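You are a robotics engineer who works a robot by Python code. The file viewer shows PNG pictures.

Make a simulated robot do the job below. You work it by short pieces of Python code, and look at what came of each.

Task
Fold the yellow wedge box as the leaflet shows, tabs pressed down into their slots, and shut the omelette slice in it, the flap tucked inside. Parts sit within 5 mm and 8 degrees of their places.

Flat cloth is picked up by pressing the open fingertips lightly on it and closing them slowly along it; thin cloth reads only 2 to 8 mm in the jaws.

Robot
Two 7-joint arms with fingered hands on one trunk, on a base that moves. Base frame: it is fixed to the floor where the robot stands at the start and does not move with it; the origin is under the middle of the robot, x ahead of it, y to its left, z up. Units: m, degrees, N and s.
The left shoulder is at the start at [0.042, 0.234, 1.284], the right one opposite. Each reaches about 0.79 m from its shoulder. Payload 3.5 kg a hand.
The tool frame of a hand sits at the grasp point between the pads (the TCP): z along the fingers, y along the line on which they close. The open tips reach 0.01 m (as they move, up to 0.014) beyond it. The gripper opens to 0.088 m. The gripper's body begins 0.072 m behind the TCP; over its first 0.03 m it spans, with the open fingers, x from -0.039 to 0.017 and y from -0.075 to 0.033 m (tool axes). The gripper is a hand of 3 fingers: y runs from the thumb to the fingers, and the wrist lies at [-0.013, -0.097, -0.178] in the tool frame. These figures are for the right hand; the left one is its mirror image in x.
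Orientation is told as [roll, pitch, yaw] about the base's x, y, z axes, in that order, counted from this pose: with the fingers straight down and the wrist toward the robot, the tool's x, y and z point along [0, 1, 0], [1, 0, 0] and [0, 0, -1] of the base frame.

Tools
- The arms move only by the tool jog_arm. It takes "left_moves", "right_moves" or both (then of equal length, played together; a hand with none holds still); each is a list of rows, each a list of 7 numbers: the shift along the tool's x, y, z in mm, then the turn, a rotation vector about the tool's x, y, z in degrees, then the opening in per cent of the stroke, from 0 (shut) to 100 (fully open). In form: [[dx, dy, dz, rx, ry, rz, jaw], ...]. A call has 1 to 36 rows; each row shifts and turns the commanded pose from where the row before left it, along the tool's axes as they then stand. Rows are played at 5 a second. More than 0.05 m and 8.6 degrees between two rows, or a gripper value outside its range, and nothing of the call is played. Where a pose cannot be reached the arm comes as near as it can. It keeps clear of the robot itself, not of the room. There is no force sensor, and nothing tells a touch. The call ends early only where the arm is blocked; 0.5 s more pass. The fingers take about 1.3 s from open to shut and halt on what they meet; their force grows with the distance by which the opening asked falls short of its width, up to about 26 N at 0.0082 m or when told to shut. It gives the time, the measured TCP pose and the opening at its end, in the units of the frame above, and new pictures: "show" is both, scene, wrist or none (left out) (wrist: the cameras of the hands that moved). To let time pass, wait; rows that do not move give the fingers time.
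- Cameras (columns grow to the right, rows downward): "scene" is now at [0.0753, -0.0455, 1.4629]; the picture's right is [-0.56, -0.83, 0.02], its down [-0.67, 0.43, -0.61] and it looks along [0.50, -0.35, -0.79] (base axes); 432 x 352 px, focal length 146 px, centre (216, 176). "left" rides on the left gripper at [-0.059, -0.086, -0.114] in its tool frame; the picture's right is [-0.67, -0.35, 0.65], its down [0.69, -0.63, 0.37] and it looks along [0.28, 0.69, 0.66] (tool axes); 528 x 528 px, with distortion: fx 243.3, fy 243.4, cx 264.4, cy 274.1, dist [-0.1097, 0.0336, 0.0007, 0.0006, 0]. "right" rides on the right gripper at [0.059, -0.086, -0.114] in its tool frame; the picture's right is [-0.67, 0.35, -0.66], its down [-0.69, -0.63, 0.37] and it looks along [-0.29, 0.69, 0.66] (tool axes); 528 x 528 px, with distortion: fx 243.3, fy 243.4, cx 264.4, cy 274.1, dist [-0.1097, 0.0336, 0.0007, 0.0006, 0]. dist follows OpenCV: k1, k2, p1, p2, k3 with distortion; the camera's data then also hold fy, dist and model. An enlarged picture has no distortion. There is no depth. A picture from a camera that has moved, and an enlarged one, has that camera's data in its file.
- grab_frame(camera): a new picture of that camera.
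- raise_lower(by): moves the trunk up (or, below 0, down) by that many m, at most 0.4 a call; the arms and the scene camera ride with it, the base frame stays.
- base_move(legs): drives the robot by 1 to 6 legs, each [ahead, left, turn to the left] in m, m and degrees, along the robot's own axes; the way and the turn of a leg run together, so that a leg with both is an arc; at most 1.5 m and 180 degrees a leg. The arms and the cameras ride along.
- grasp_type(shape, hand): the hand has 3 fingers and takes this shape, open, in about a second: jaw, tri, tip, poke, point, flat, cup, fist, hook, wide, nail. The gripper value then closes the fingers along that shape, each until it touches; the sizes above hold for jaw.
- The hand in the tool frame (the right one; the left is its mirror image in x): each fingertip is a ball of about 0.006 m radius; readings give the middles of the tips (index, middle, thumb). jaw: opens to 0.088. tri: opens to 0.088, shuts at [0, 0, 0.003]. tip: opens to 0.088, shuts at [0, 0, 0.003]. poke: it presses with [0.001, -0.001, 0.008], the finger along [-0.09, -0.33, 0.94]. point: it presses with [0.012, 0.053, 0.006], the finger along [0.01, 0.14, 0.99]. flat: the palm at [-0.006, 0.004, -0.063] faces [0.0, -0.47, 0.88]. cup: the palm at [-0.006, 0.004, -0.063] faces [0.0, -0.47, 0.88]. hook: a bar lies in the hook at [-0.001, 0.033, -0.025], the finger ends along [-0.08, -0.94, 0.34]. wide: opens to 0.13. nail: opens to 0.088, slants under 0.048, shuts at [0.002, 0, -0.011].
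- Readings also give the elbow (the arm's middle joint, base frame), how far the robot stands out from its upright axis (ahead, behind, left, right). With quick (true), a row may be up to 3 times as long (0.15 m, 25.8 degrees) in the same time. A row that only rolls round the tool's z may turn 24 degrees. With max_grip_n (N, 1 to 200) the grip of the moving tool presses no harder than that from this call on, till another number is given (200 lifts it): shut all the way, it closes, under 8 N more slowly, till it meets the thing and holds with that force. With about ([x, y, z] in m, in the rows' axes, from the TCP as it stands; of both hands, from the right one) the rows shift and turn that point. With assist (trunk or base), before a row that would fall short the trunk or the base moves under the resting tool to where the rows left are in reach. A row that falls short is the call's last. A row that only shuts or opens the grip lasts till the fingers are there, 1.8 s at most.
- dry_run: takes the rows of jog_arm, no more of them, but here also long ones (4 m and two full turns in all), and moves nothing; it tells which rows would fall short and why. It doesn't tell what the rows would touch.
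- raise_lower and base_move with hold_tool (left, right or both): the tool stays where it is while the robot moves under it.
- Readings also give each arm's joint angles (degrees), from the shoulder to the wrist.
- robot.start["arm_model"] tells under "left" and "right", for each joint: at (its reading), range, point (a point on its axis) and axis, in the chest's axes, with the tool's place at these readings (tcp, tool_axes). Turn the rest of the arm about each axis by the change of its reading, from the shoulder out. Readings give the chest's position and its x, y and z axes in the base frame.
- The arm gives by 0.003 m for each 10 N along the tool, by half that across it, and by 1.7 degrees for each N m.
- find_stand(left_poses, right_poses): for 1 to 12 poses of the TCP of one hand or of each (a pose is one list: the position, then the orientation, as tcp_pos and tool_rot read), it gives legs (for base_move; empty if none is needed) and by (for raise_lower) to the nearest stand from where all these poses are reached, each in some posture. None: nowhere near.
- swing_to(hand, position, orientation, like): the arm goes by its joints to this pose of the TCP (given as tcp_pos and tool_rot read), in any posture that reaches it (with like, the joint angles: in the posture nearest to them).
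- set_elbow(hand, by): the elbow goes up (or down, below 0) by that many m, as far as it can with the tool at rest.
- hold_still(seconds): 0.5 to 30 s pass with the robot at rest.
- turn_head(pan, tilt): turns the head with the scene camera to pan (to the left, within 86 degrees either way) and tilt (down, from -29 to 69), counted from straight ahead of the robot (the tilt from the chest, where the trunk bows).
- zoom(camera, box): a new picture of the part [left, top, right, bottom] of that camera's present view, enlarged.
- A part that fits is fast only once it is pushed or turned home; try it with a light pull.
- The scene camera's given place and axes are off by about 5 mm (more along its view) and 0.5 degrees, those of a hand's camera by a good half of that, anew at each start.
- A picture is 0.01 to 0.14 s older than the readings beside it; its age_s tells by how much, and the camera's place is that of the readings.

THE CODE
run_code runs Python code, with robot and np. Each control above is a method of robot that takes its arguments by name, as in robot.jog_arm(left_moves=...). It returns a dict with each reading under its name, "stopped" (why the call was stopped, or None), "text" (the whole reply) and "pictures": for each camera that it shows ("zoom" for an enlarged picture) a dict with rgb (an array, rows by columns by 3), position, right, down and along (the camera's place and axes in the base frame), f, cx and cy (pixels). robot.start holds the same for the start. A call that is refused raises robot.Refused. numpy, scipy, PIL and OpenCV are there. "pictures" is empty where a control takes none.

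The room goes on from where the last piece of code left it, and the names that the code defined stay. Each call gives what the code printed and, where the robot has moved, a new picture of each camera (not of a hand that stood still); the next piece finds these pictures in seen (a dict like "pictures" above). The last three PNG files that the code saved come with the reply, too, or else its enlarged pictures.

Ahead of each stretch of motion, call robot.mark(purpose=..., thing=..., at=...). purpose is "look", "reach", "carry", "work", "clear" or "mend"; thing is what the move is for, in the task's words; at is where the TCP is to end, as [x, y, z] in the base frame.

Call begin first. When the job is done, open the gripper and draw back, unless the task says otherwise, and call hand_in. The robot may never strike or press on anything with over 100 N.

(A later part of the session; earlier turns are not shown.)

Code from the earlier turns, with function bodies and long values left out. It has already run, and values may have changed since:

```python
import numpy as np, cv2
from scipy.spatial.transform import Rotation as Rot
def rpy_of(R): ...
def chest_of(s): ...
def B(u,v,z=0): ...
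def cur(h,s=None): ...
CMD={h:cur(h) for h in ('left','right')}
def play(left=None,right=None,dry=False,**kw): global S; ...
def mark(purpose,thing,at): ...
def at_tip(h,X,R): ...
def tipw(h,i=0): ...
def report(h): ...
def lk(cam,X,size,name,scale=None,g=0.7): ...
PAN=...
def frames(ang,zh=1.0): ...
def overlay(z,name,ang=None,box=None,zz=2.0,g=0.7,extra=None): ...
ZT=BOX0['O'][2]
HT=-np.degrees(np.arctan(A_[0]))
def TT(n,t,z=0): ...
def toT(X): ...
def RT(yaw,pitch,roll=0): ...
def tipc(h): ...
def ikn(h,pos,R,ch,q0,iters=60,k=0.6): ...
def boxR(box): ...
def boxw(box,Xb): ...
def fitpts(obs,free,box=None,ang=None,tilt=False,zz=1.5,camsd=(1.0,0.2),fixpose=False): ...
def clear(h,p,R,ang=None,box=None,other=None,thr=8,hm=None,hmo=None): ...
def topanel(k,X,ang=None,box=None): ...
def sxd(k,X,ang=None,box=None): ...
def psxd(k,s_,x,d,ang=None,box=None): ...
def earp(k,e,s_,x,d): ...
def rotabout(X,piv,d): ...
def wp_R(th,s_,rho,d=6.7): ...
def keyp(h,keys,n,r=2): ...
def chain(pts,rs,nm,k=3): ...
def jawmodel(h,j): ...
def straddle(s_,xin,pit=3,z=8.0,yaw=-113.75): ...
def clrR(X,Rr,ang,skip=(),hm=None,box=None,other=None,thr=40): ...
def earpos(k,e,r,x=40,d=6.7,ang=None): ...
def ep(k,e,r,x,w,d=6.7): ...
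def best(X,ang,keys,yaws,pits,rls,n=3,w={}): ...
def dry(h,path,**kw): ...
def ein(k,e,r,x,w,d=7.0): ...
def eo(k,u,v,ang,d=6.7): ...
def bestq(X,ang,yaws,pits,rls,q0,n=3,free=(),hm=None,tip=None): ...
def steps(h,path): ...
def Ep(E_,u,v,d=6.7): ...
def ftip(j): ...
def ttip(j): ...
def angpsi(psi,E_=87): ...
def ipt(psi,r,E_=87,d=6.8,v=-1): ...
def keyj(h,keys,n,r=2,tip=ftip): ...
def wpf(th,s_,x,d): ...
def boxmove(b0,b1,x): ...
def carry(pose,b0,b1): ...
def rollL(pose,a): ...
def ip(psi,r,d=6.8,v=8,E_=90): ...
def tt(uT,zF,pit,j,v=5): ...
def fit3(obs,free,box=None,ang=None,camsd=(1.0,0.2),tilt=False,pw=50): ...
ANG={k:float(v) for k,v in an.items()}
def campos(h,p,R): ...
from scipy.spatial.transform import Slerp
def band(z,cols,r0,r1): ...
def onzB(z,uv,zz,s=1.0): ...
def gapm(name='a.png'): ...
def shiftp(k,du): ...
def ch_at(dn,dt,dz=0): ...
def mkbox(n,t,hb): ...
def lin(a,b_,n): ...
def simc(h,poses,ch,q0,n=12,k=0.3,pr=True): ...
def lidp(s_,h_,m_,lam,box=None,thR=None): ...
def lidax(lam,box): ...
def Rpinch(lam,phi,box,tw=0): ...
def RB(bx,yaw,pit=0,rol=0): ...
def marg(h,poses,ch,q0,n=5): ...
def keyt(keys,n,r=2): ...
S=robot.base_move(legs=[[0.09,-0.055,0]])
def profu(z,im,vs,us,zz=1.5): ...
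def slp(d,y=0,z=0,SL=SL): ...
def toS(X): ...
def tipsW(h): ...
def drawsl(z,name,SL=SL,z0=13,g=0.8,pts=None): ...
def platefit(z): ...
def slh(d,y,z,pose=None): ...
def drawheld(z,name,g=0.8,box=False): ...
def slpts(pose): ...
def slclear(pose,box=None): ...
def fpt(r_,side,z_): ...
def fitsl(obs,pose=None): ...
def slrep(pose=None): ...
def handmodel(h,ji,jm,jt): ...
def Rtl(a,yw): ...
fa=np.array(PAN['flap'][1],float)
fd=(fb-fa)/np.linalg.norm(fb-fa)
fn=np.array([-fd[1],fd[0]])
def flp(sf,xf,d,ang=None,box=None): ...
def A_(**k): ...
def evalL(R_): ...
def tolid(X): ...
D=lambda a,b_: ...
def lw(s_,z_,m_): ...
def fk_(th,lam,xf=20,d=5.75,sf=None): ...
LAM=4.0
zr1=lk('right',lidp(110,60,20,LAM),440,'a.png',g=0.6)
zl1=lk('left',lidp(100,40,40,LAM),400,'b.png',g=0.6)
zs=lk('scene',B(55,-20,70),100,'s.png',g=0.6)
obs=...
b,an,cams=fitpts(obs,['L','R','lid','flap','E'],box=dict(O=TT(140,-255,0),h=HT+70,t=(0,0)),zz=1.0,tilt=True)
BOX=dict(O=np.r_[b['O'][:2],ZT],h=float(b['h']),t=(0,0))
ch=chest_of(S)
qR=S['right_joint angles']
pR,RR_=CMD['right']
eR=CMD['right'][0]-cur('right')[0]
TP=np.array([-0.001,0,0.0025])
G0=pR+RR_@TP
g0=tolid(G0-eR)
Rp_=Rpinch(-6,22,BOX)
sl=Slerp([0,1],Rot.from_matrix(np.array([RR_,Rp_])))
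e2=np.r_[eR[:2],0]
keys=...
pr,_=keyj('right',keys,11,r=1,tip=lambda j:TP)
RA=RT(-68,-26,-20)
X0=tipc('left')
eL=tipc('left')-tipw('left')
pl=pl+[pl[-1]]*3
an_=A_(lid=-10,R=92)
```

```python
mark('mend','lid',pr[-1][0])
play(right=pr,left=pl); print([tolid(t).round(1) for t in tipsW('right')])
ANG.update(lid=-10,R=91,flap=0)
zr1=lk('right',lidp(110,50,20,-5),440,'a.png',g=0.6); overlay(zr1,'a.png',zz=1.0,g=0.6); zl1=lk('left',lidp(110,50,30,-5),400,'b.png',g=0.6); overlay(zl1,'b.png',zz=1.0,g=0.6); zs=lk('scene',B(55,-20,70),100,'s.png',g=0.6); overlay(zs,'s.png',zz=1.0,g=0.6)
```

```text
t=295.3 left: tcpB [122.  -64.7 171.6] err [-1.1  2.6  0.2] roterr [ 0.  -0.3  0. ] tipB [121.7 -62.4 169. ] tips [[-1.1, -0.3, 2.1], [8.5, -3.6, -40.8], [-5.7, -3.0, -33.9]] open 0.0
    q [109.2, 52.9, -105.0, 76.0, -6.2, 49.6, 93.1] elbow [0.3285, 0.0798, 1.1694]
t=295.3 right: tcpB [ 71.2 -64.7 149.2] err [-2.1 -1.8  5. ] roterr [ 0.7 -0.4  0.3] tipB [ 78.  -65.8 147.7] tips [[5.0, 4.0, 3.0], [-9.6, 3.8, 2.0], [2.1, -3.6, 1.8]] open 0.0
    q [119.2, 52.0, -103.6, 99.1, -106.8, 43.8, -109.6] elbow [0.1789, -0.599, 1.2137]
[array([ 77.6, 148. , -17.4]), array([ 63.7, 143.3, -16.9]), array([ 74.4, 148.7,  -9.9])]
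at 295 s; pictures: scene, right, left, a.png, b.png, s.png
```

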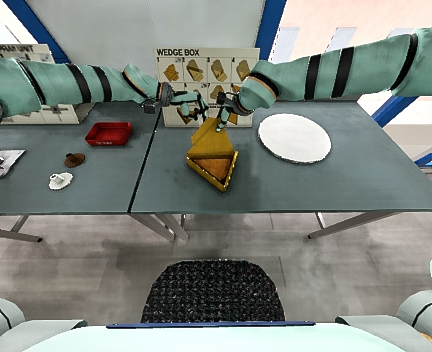

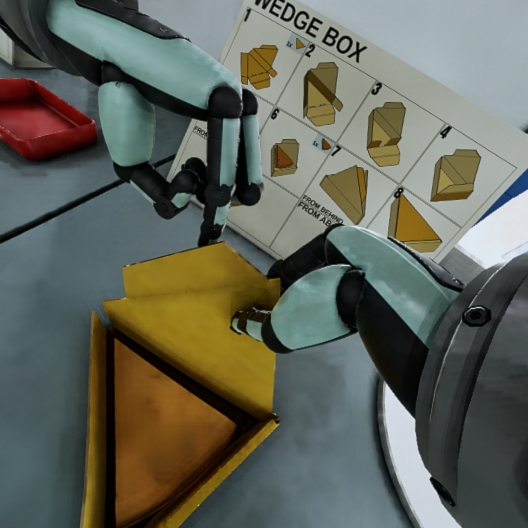

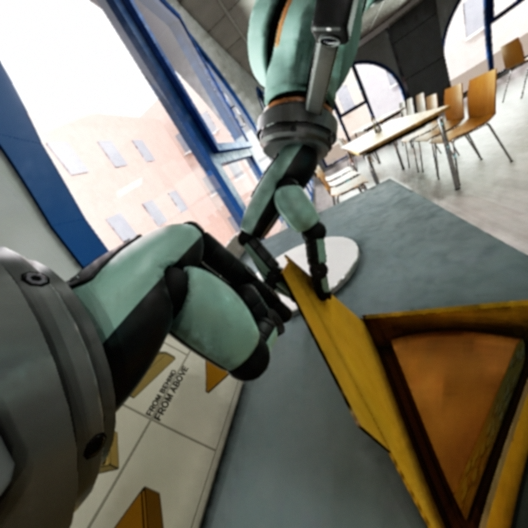

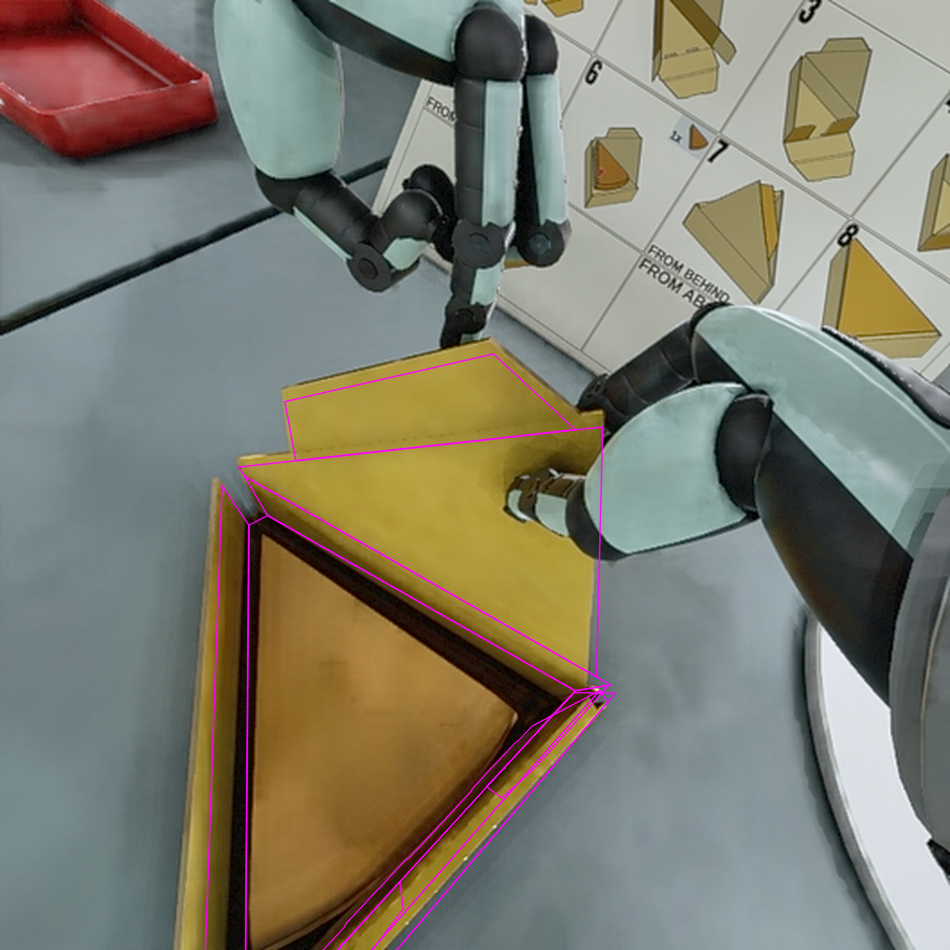

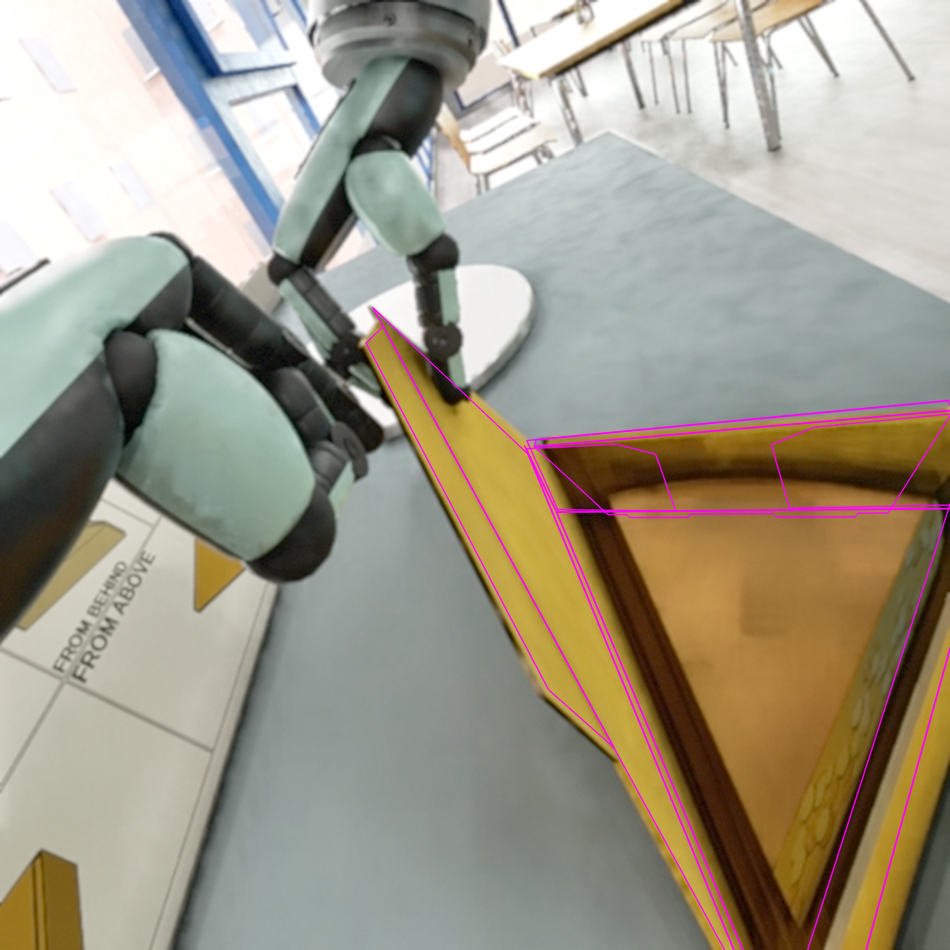

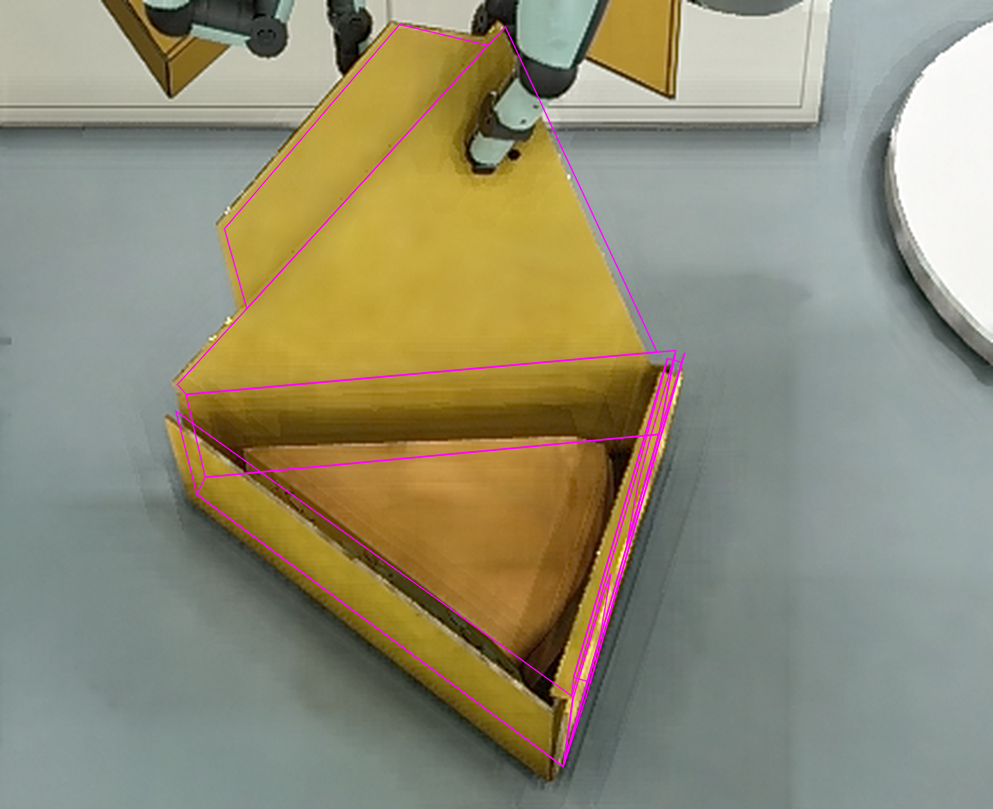

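```python
FT0,FT1,FH0,FH1,LT,LF=(201.5,-127.2),(170.6,-215.5),(184.6,-97.4),(141.5,-218.5),(138.7,-226.1),(199.3,-56.2)
obs=[(zs,(166,417),'L',(195,52.4)),(zs,(187,497),'L',(174,4.6)),(zs,(548,779),'L',(0,81.2)),(zs,(683,372),'E',(-52.7,-79.7)),(zs,(172,383),'lid',LF),(zs,(216,224),'flap',FT0),(zs,(238,310),'flap',FH0),(zs,(394,21),'flap',FT1),(zs,(500,21),'lid',LT),
     (zr1,(214,479),'L',(195,52.4)),(zr1,(238,457),'lid',LF),(zr1,(282,388),'flap',FT0),(zr1,(288,454),'flap',FH0),(zr1,(491,339),'flap',FT1),(zr1,(580,413),'flap',FH1),(zr1,(604,411),'lid',LT),(zr1,(607,708),'E',(-52.7,-79.7)),
     (zl1,(616,762),'flap',FH0),(zl1,(542,697),'flap',FT0),(zl1,(362,346),'flap',FT1),(zl1,(372,312),'lid',LT)]
b,an,cams=fitpts(obs,['L','R','lid','flap','E'],zz=1.0)
BOX=dict(O=b['O'],h=float(b['h']),t=(0,0)); ANG.update({k:float(an[k]) for k in ('L','R','lid','flap')})
LAM=ANG['lid']; SF=136; eL=tipc('left')-tipw('left'); print(eL*1000, tolid(tipw('left')).round(1), tolid(flp(SF,20,5.75)).round(1))
X0=tipc('left')
keys=[(0,X0,RA,0),(0.25,fk_(0,LAM,20.5,6.5),RA,0),(0.5,fk_(20,LAM),RA,20),(0.75,fk_(40,LAM),RA,40),(1,fk_(60,LAM),RA,60)]
pl,ex=keyp('left',keys,9,r=1); print(steps('left',pl),dry('left',pl))
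mark('work','flap',pl[-1][0])
play(left=pl); report('right')
an_=A_(flap=60)
zr1=lk('right',lidp(110,50,20,-5),440,'a.png',g=0.6); overlay(zr1,'a.png',an_,zz=1.0,g=0.6); zl1=lk('left',lidp(110,70,10,-5),330,'b.png',g=0.6); overlay(zl1,'b.png',an_,zz=1.0,g=0.6); zs=lk('scene',B(55,-20,80),100,'s.png',g=0.6); overlay(zs,'s.png',an_,zz=1.0,g=0.6)
```

```text
T [ 142.3 -275.4    0. ] hd 71.1 tilt [0 0] {'L': (np.float64(89.2), np.float64(1.1)), 'R': (np.float64(88.4), np.float64(1.2)), 'lid': (np.float64(-9.6), np.float64(1.7)), 'flap': (np.float64(2.0), np.float64(2.1)), 'E': (np.float64(84.0), np.float64(1.2))} res [0.8 0.8 1.3 1.4 0.9 0.8 1.3 0.5 1.3 0.6 1.  1.  2.7 0.6 1.8 0.9 0.4 1.2 1.1 0.7 0.6]
[ 1.3613 -0.0777 -0.3252] [117.7 169.  -35.9] [113.7 167.9 -29.3]
(np.float64(4.2), np.float64(0.0)) every row is in reach
t=297.4 left: tcpB [105.7 -49.4 172.2] err [-0.2  1.1  1.6] roterr [ 0.1 -0.4  0.1] tipB [103.6 -47.2 170.9] tips [[-2.3, 1.6, 1.9], [8.5, -3.6, -40.8], [-5.7, -3.0, -33.9]] open 0.0
    q [111.1, 55.3, -106.5, 84.0, -2.5, 43.1, 93.5] elbow [0.3287, 0.0876, 1.1778]
t=297.4 right: tcpB [ 71.3 -68.1 150.5] err [-2.5  0.5  6.3] roterr [ 0.6 -0.2  0.3] tipB [ 78.5 -67.9 149. ] tips [[5.7, 3.2, 3.3], [-9.8, 3.3, 2.1], [2.4, -5.1, 2.1]] open 0.0
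    q [119.4, 52.2, -103.6, 99.4, -106.7, 44.0, -109.6] elbow [0.1789, -0.599, 1.2137]
at 298 s; pictures: scene, left, a.png, b.png, s.png
```

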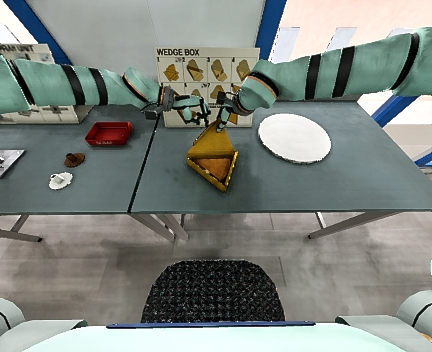

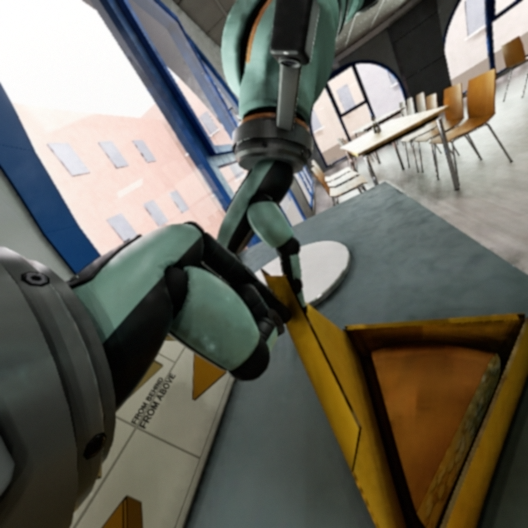

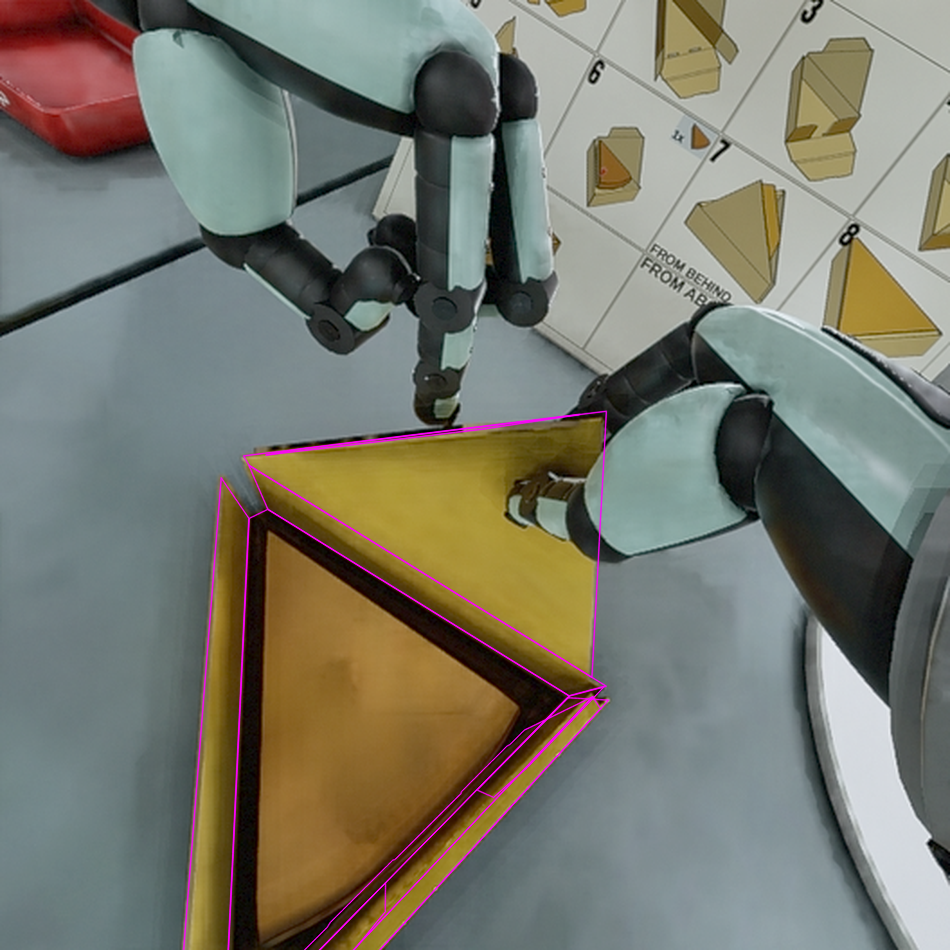

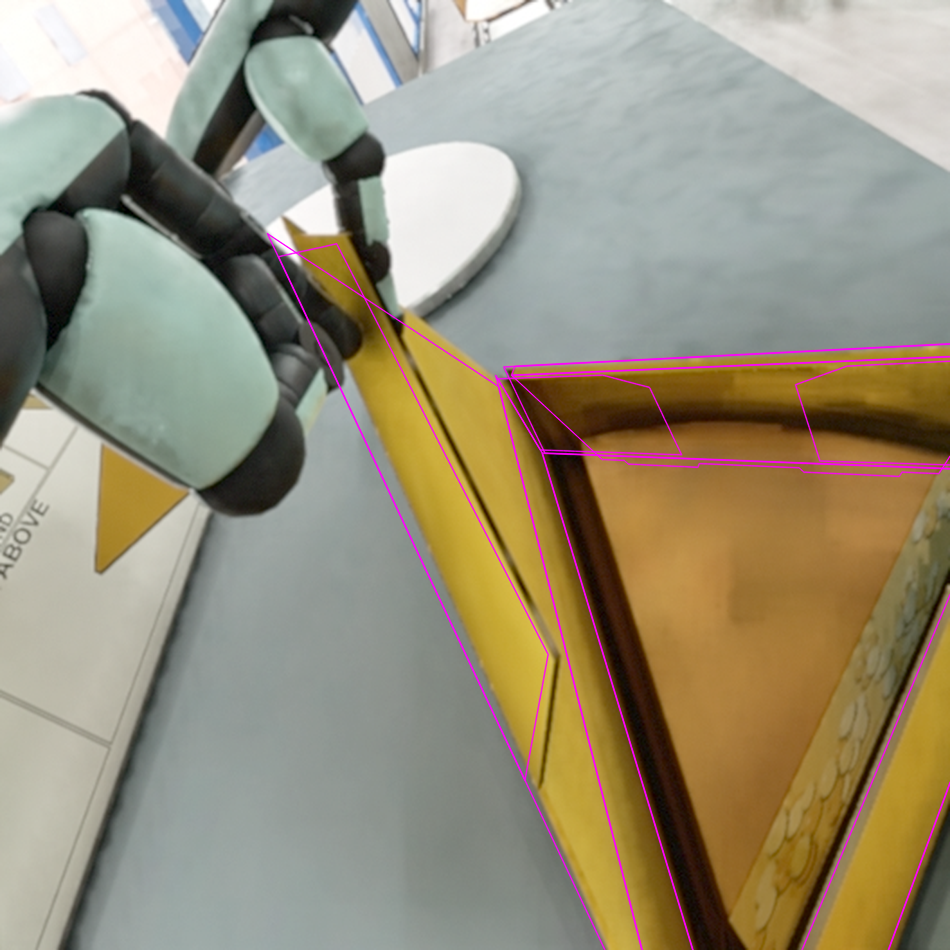

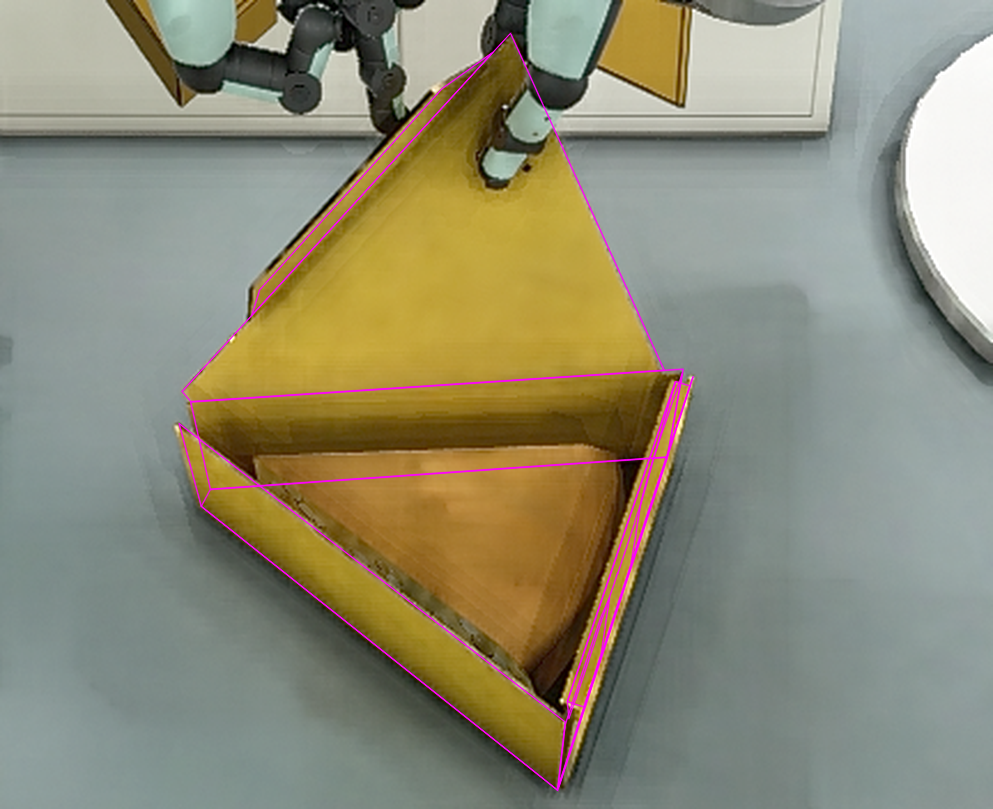

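```python
obs=[(zs,(176,426),'L',(195,52.4)),(zs,(200,506),'L',(174,4.6)),(zs,(559,790),'L',(0,81.2)),(zs,(184,391),'lid',LF),(zs,(250,288),'flap',FT0),(zs,(249,318),'flap',FH0),(zs,(434,88),'flap',FT1),(zs,(512,36),'lid',LT),
     (zr1,(221,478),'L',(195,52.4)),(zr1,(245,458),'lid',LF),(zr1,(254,450),'flap',FT0),(zr1,(605,417),'lid',LT),
     (zl1,(540,789),'flap',FH0),(zl1,(557,657),'flap',FT0),(zl1,(349,235),'flap',FT1),(zl1,(284,217),'lid',LT)]
b,an,cams=fitpts(obs,['R','lid','flap'],ang=A_(flap=55),zz=1.0)
BOX=dict(O=b['O'],h=float(b['h']),t=(0,0)); ANG.update({k:float(an[k]) for k in ('R','lid','flap')})
def toflap(X,ang=None):
    F=frames(ang or ANG)['flap']; Q=((X-BOX['O'])@boxR(BOX)*1000-F[1])@F[0]; return np.array([(Q[:2]-fa)@fd,(Q[:2]-fa)@fn,1-Q[2]])
print(toflap(tipw('left')).round(1),toflap(tipc('left')).round(1))
```

```text
T [ 141.7 -275.8    0. ] hd 71.5 tilt [0 0] {'R': (np.float64(88.1), np.float64(1.1)), 'lid': (np.float64(-7.1), np.float64(1.6)), 'flap': (np.float64(52.0), np.float64(1.7))} res [0.9 0.3 0.2 1.4 0.5 0.5 0.1 1.  0.3 1.1 1.7 1.4 2.2 0.8 0.4 1.2]
[139.7  16.6   7.6] [136.4  15.5   7.3]
at 298 s; pictures: none, as the robot has not moved
```

```python
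LAM=ANG['lid']; X0=tipc('left')
fc=lambda th,xf,lam=LAM,sf=136.4,d=7.3: flp(sf,xf,d,A_(flap=th,lid=lam))
keys=[(0,X0,RA,52),(0.35,fc(68,16.5),RA,68),(0.7,fc(85,17),RA,85),(1,fc(99,17),RA,99)]
pl,ex=keyp('left',keys,6,r=1); print(steps('left',pl),clear('right',*cur('right'),ang=A_(flap=100),hm=jawmodel('right',0),thr=10))
play(left=pl); report('right')
an_=A_(flap=99)
zr1=lk('right',lidp(110,50,20,-5),440,'a.png',g=0.6); zl1=lk('left',lidp(110,70,10,-5),330,'b.png',g=0.6); zs=lk('scene',B(55,-20,80),100,'s.png',g=0.6)
```

```text
(np.float64(3.3), np.float64(0.0)) {'itip-lid': -0.6, 'index-lid': 2.0, 'mtip-lid': 0.1, 'middle-lid': 3.1, 'ttip-lid': -0.7, 'thumb-lid': 3.1, 'thumb-flap': 7.5}
t=299.4 left: tcpB [ 94.  -41.6 166. ] err [-0.5  2.7  1.1] roterr [ 0.2 -0.1 -0.1] tipB [100.8 -31.2 164.3] tips [[-4.5, -9.5, -2.5], [8.5, -3.6, -40.8], [-5.7, -3.0, -33.9]] open 0.0
    q [110.8, 55.5, -106.0, 87.3, -1.5, 39.7, 94.0] elbow [0.329, 0.0879, 1.1748]
t=299.4 right: tcpB [ 72.7 -68.8 150.1] err [-1.2  0.7  5.9] roterr [ 0.5 -0.1  0.1] tipB [ 80.3 -70.2 148.3] tips [[5.4, 4.8, 3.3], [-11.5, 2.8, 1.1], [1.0, -4.7, 1.7]] open 0.0
    q [119.3, 52.0, -103.6, 99.1, -106.7, 44.0, -109.7] elbow [0.1817, -0.5997, 1.2091]
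at 299 s; pictures: scene, left, a.png, b.png, s.png
```

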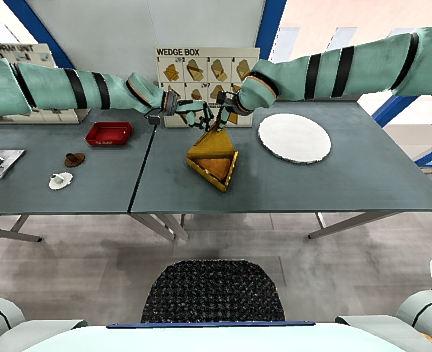

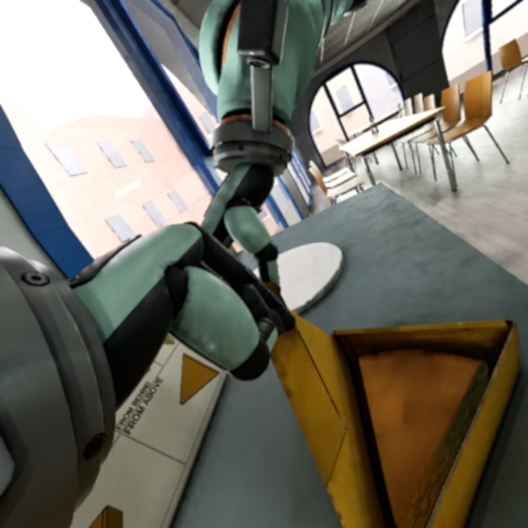

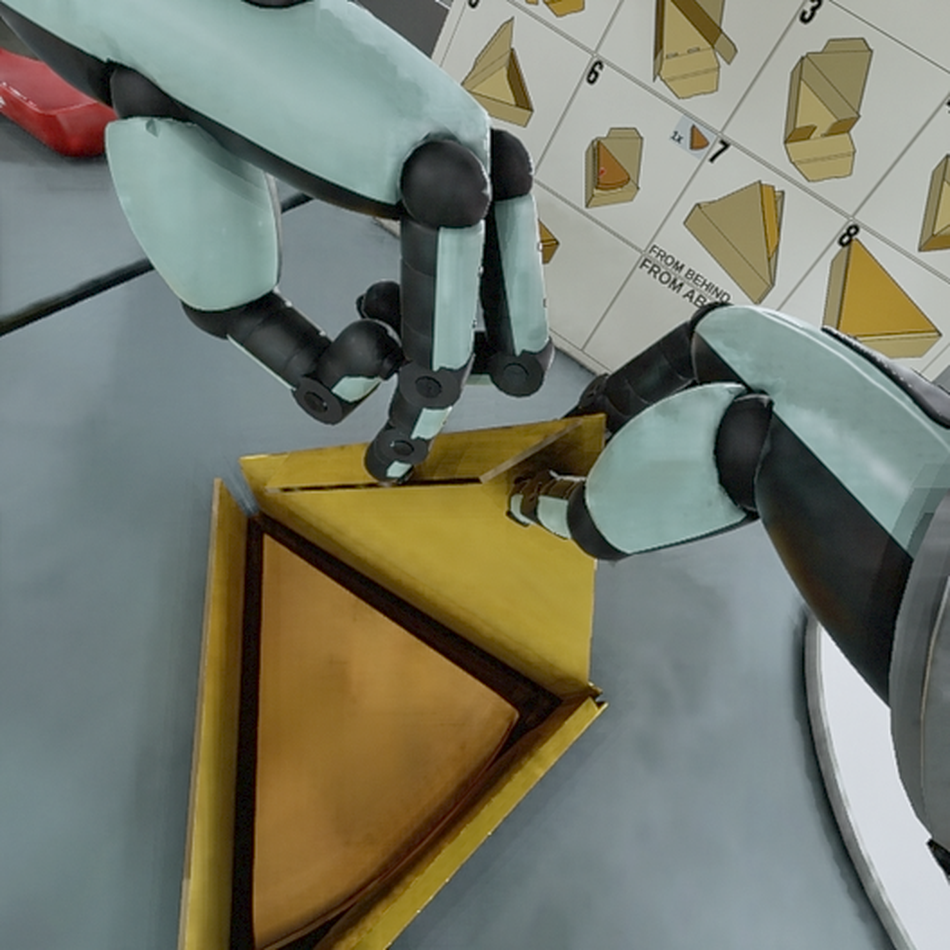

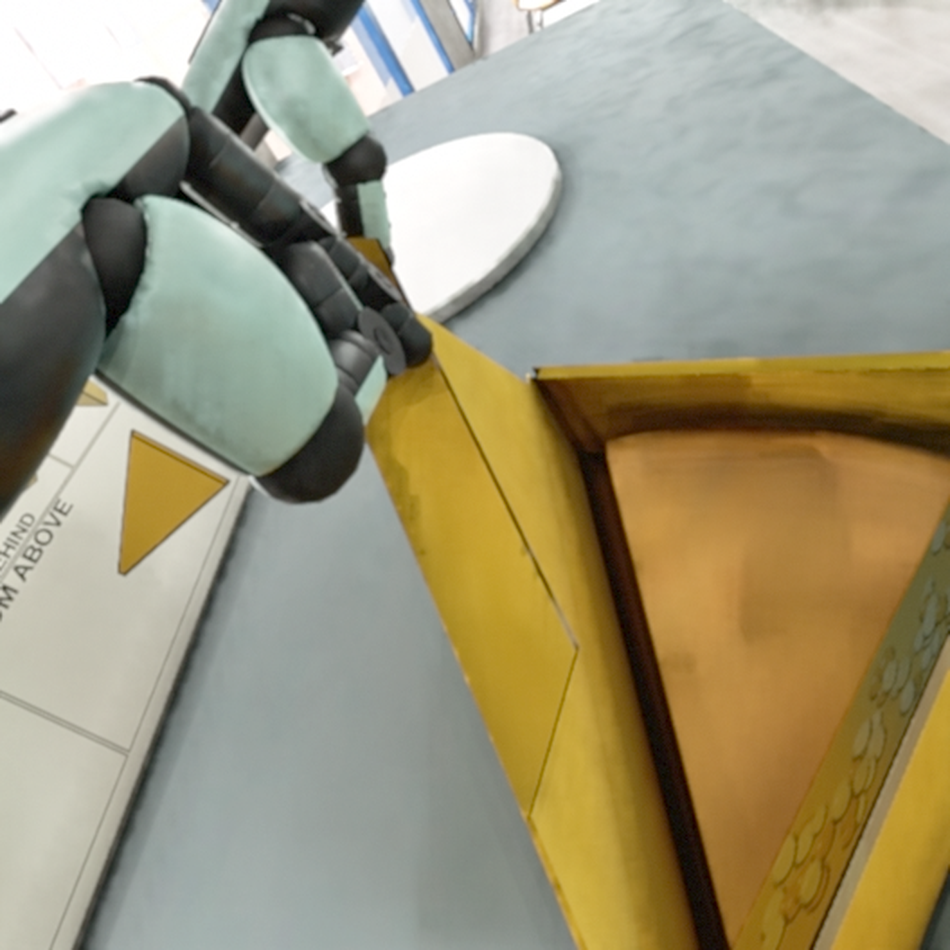

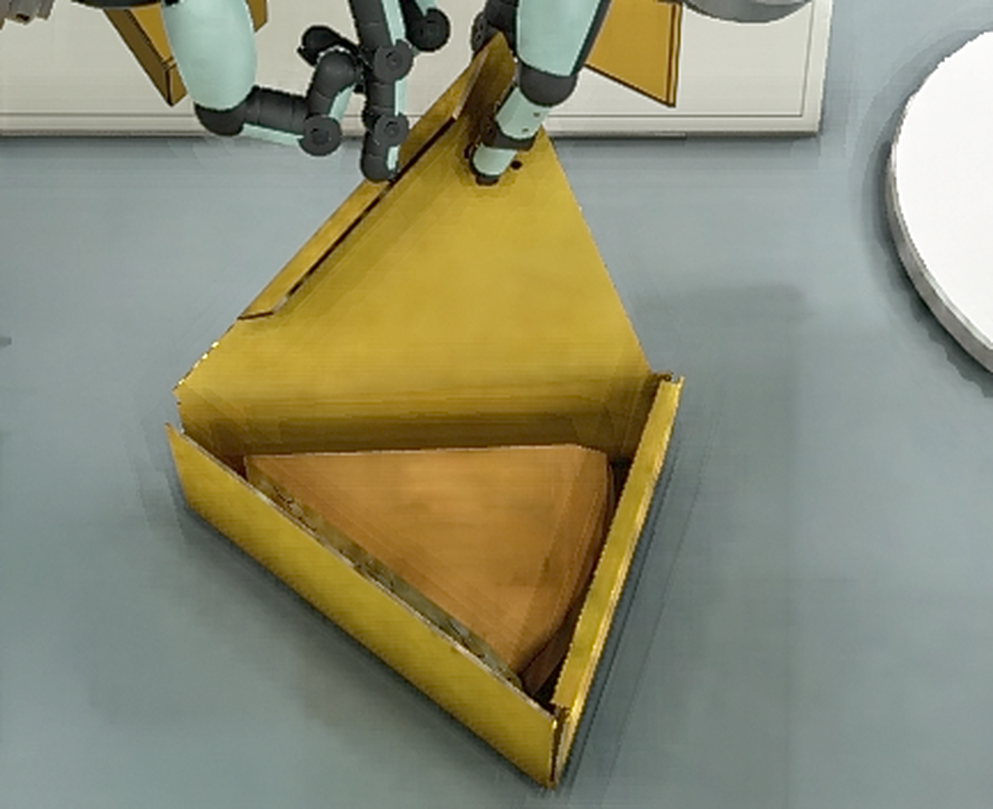

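```python
obs=[(zs,(167,425),'L',(195,52.4)),(zs,(188,505),'L',(174,4.6)),(zs,(548,789),'L',(0,81.2)),(zs,(174,389),'lid',LF),(zs,(274,313),'flap',FT0),(zs,(238,319),'flap',FH0),(zs,(456,118),'flap',FT1),(zs,(500,34),'lid',LT),(zs,(683,379),'E',(-52.7,-79.7)),
     (zr1,(218,479),'L',(195,52.4)),(zr1,(241,457),'lid',LF),(zr1,(267,490),'flap',FT0),(zr1,(482,481),'flap',FT1),(zr1,(582,418),'flap',FH1),(zr1,(604,414),'lid',LT),(zr1,(606,704),'E',(-52.7,-79.7)),
     (zl1,(529,818),'flap',FH0),(zl1,(577,648),'flap',FT0),(zl1,(379,239),'flap',FT1),(zl1,(535,371),'E',(-52.7,-79.7))]
b,an,cams=fitpts(obs,['L','R','lid','flap','E'],ang=A_(flap=85),zz=1.0)
BOX=dict(O=b['O'],h=float(b['h']),t=(0,0)); ANG.update({k:float(an[k]) for k in ('L','R','lid','flap')})
print(toflap(tipw('left')).round(1),toflap(tipc('left')).round(1))
z5=lk('right',B(3,-70,50),88,'a.png',g=0.6); z6=lk('scene',B(3,70,45),72,'b.png',g=0.6)
```

```text
T [ 141.5 -274.9    0. ] hd 71.1 tilt [0 0] {'L': (np.float64(89.2), np.float64(1.1)), 'R': (np.float64(88.4), np.float64(1.3)), 'lid': (np.float64(-9.0), np.float64(1.8)), 'flap': (np.float64(84.1), np.float64(1.7)), 'E': (np.float64(85.5), np.float64(1.1))} res [0.6 0.9 0.9 1.5 0.4 1.4 0.4 0.3 0.9 0.4 0.5 1.3 1.1 2.1 1.1 0.5 0.8 1.6 1.  1.7]
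[129.9  28.4   9.3] [136.2  21.3   1.8]
at 299 s; pictures: a.png, b.png
```

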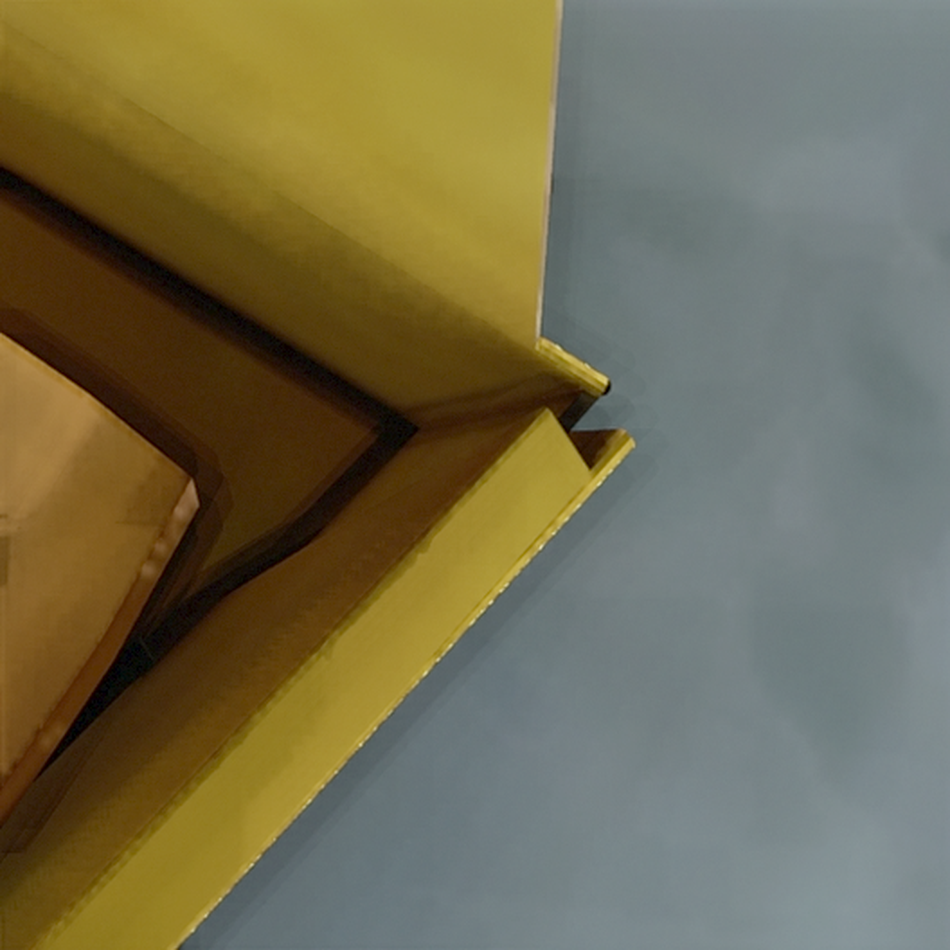

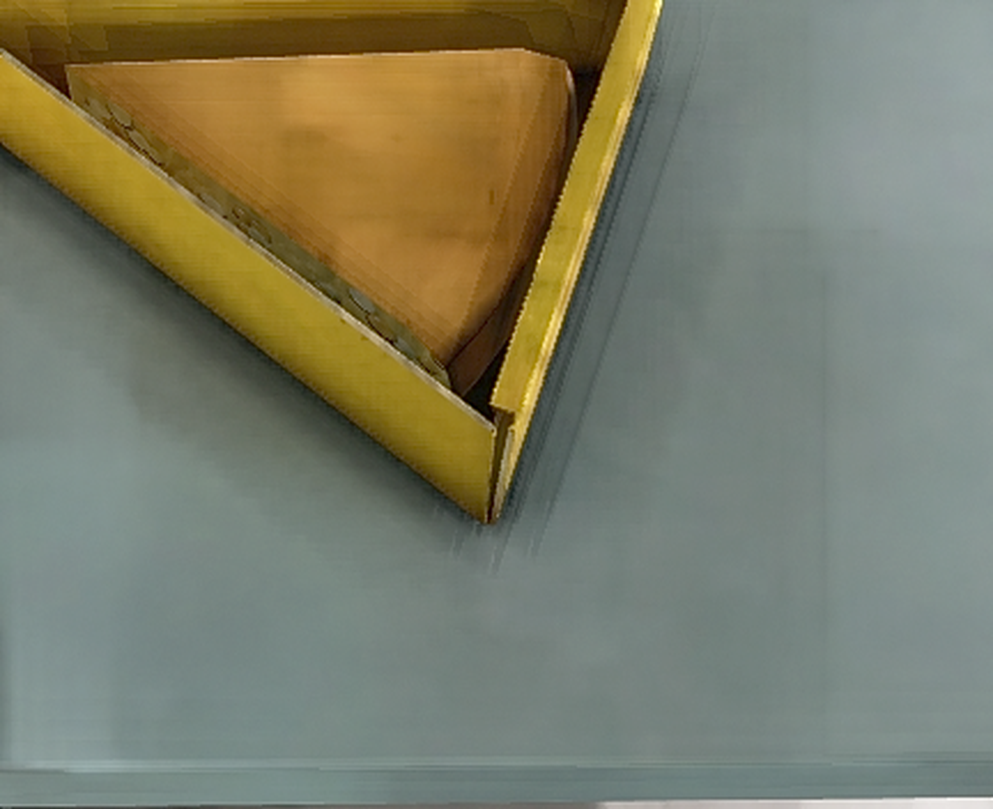

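```python
ch=chest_of(S); qL=S['left_joint angles']; LAM=ANG['lid']
def fnorm(th,lam):
    return (flp(100,20,10,A_(flap=th,lid=lam))-flp(100,20,0,A_(flap=th,lid=lam)))*100
for yaw,pit,rol in [(-85,-62,0),(-100,-60,0),(-100,-60,-15),(-110,-58,-20),(-95,-58,-25),(-85,-58,-25),(-120,-55,-30),(-100,-52,-20)]:
    R_=RT(yaw,pit,rol); w=at_tip('left',flp(128,18,7,A_(flap=95)),R_); q=simc('left',[cur('left'),w],ch,qL,pr=False)
    print(yaw,pit,rol,q.round(0),[(-R_.T@fnorm(th,LAM)).round(2).tolist() for th in (65,100)],{k:v for th in (60,100) for k,v in clear('left',*at_tip('left',flp(128,18,7,A_(flap=th)),R_),ang=A_(flap=th),other=cur('right'),hmo=jawmodel('right',0),thr=10).items() if not k.startswith(('ball-f','nail-f'))})
```

```text
-85 -62 0 [ 75.  54. -71.  85.   4.  50.  48.] [[-0.53, -0.16, 0.83], [0.04, -0.28, 0.96]] {'index-flap': 4.5, 'nail-other thumb': 22.5}
-100 -60 0 [ 84.  47. -81.  67.  -7.  77.  47.] [[-0.34, -0.08, 0.94], [0.23, -0.26, 0.94]] {'index-flap': 4.5, 'nail-other thumb': 23.0}
-100 -60 -15 [ 89.  35. -87.  44. -18. 106.  46.] [[-0.09, -0.08, 0.99], [0.46, -0.26, 0.85]] {'index-flap': 4.3, 'nail-other thumb': 23.7}
-110 -58 -20 [ 92.  14. -91.   5. -47. 153.  25.] [[0.14, -0.02, 0.99], [0.63, -0.26, 0.73]] {'index-flap': 3.9, 'nail-other thumb': 24.8}
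-95 -58 -25 [ 90.  30. -89.  35. -22. 116.  47.] [[0.01, -0.06, 1.0], [0.56, -0.22, 0.8]] {'index-flap': 4.1, 'nail-other thumb': 23.7}
-85 -58 -25 [ 87.  41. -86.  56.  -9.  90.  55.] [[-0.13, -0.11, 0.99], [0.45, -0.21, 0.87]] {'index-flap': 4.2, 'nail-other thumb': 23.0}
-120 -55 -30 [ 95.  16. -89.  12. -75. 164.   9.] [[0.45, 0.05, 0.89], [0.82, -0.25, 0.52]] {'index-flap': 3.2, 'middle-other index': 18.2, 'middle-lid': 8.1, 'middle-flap': 7.4}
-100 -52 -20 [ 93.  32. -92.  38. -23. 112.  49.] [[-0.0, 0.05, 1.0], [0.54, -0.13, 0.83]] {'index-flap': 4.0, 'nail-other thumb': 23.5}
at 299 s; pictures: none, as the robot has not moved
```

```python
X=flp(110,13,0)
print(toT(X))
zs=lk('scene',B(0,-60,60),260,'s.png')
zl=lk('left',X,200,'l.png')
zr=lk('right',X,200,'r.png')
```

```text
[ 212.8941 -183.4465  140.1585]
at 299 s; pictures: s.png, l.png, r.png
```

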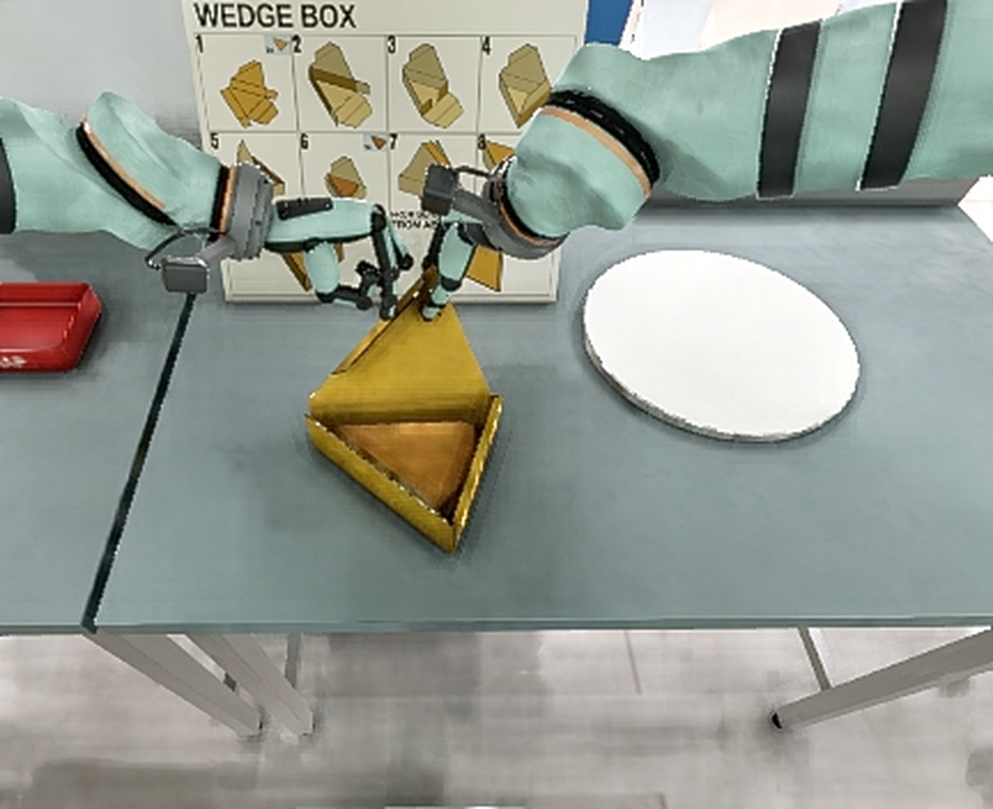

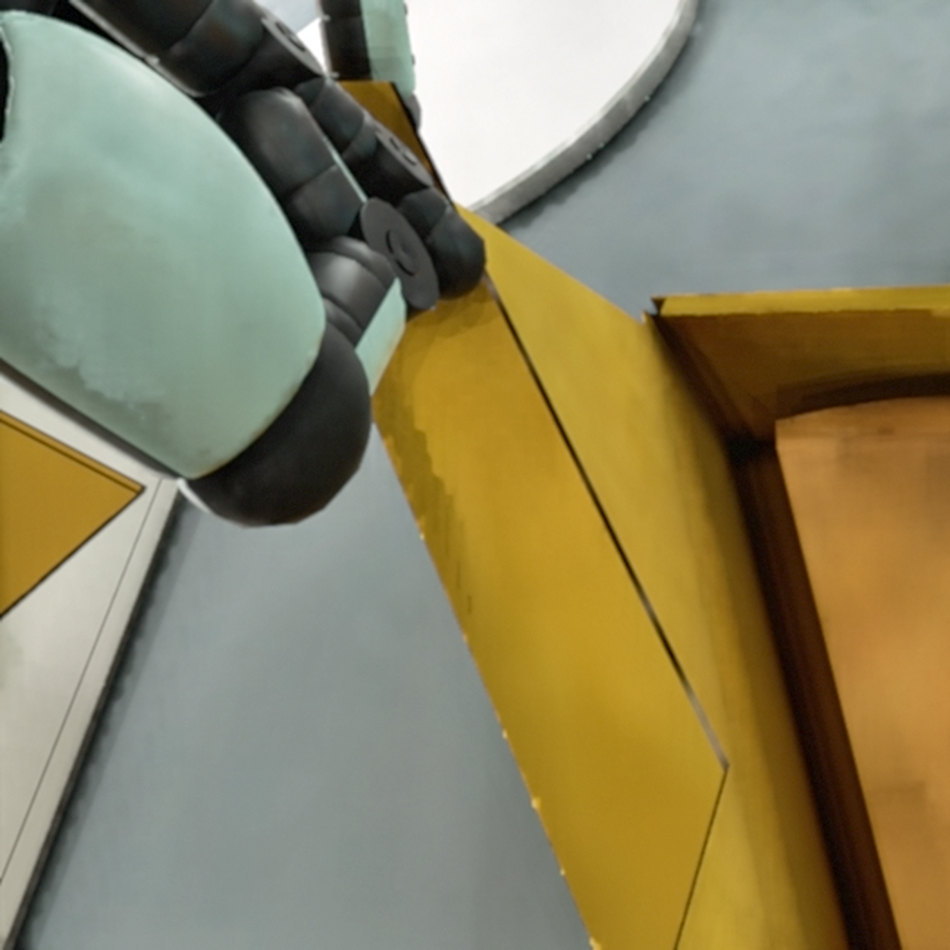

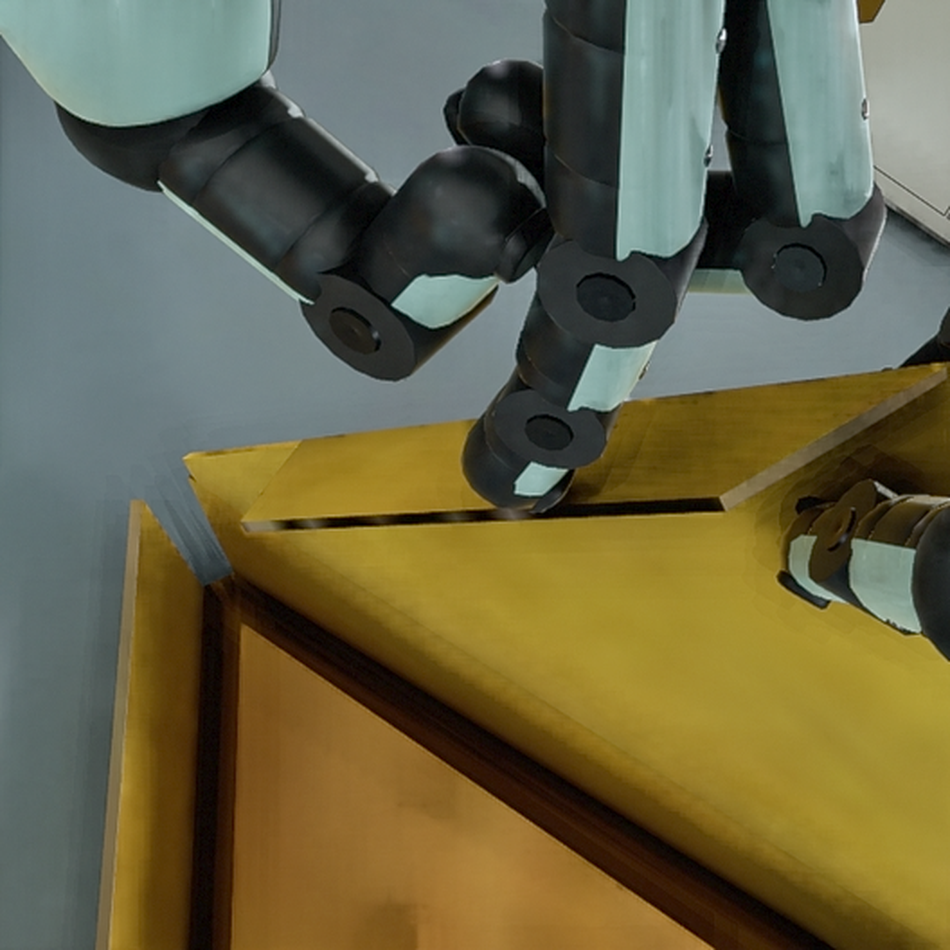

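```python
print({k:(v[0],v[3].tolist() if hasattr(v[3],'tolist') else v[3]) for k,v in PAN.items()})
print(FT0,FT1,FH0,FH1,LT,LF)
zz_=lk('scene',TT(440,-250,90),150,'s.png')
```

```text
{'floor': (None, [(0, 81.2), (174, 4.6), (174, -4.6), (0, -81.2)]), 'L': ('floor', [(0, 81.2), (174, 4.6), (195.0, 52.4), (21, 129.0)]), 'R': ('floor', [(174, -4.6), (0, -81.2), (21, -129.0), (195.0, -52.4)]), 'eL': ('L', [(0.9, 83.2), (20.1, 127), (-21, 143.8), (-37.8, 142.4), (-53.5, 105.9)]), 'eR': ('R', [(0.9, -83.2), (20.1, -127), (-21, -143.8), (-37.8, -142.4), (-53.5, -105.9)]), 'E': ('floor', [[0.0, -79.9], [0.0, 79.9], [-52.699999999999996, 79.7], [-52.699999999999996, -79.7]]), 'S': ('E', [[-52.699999999999996, -74.6], [-52.699999999999996, 74.6], [-58.5, 74.6], [-58.5, -74.6]]), 'I': ('S', [[-58.5, -74.6], [-58.5, 74.6], [-109.1, 53.0], [-109.1, 44.0], [-111.3, 43.0], [-111.3, 17.0], [-109.1, 16.0], [-109.1, -16.0], [-111.3, -17.0], [-111.3, -43.0], [-109.1, -44.0], [-109.1, -53.0]]), 'lid': ('R', [(195.0, -52.6), (27.8, -126), (138.7, -226.1), (199.3, -56.2)]), 'flap': ('lid', [(184.6, -97.4), (141.5, -218.5), (170.6, -215.5), (201.5, -127.2)])}
(201.5, -127.2) (170.6, -215.5) (184.6, -97.4) (141.5, -218.5) (138.7, -226.1) (199.3, -56.2)
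at 299 s; pictures: s.png
```

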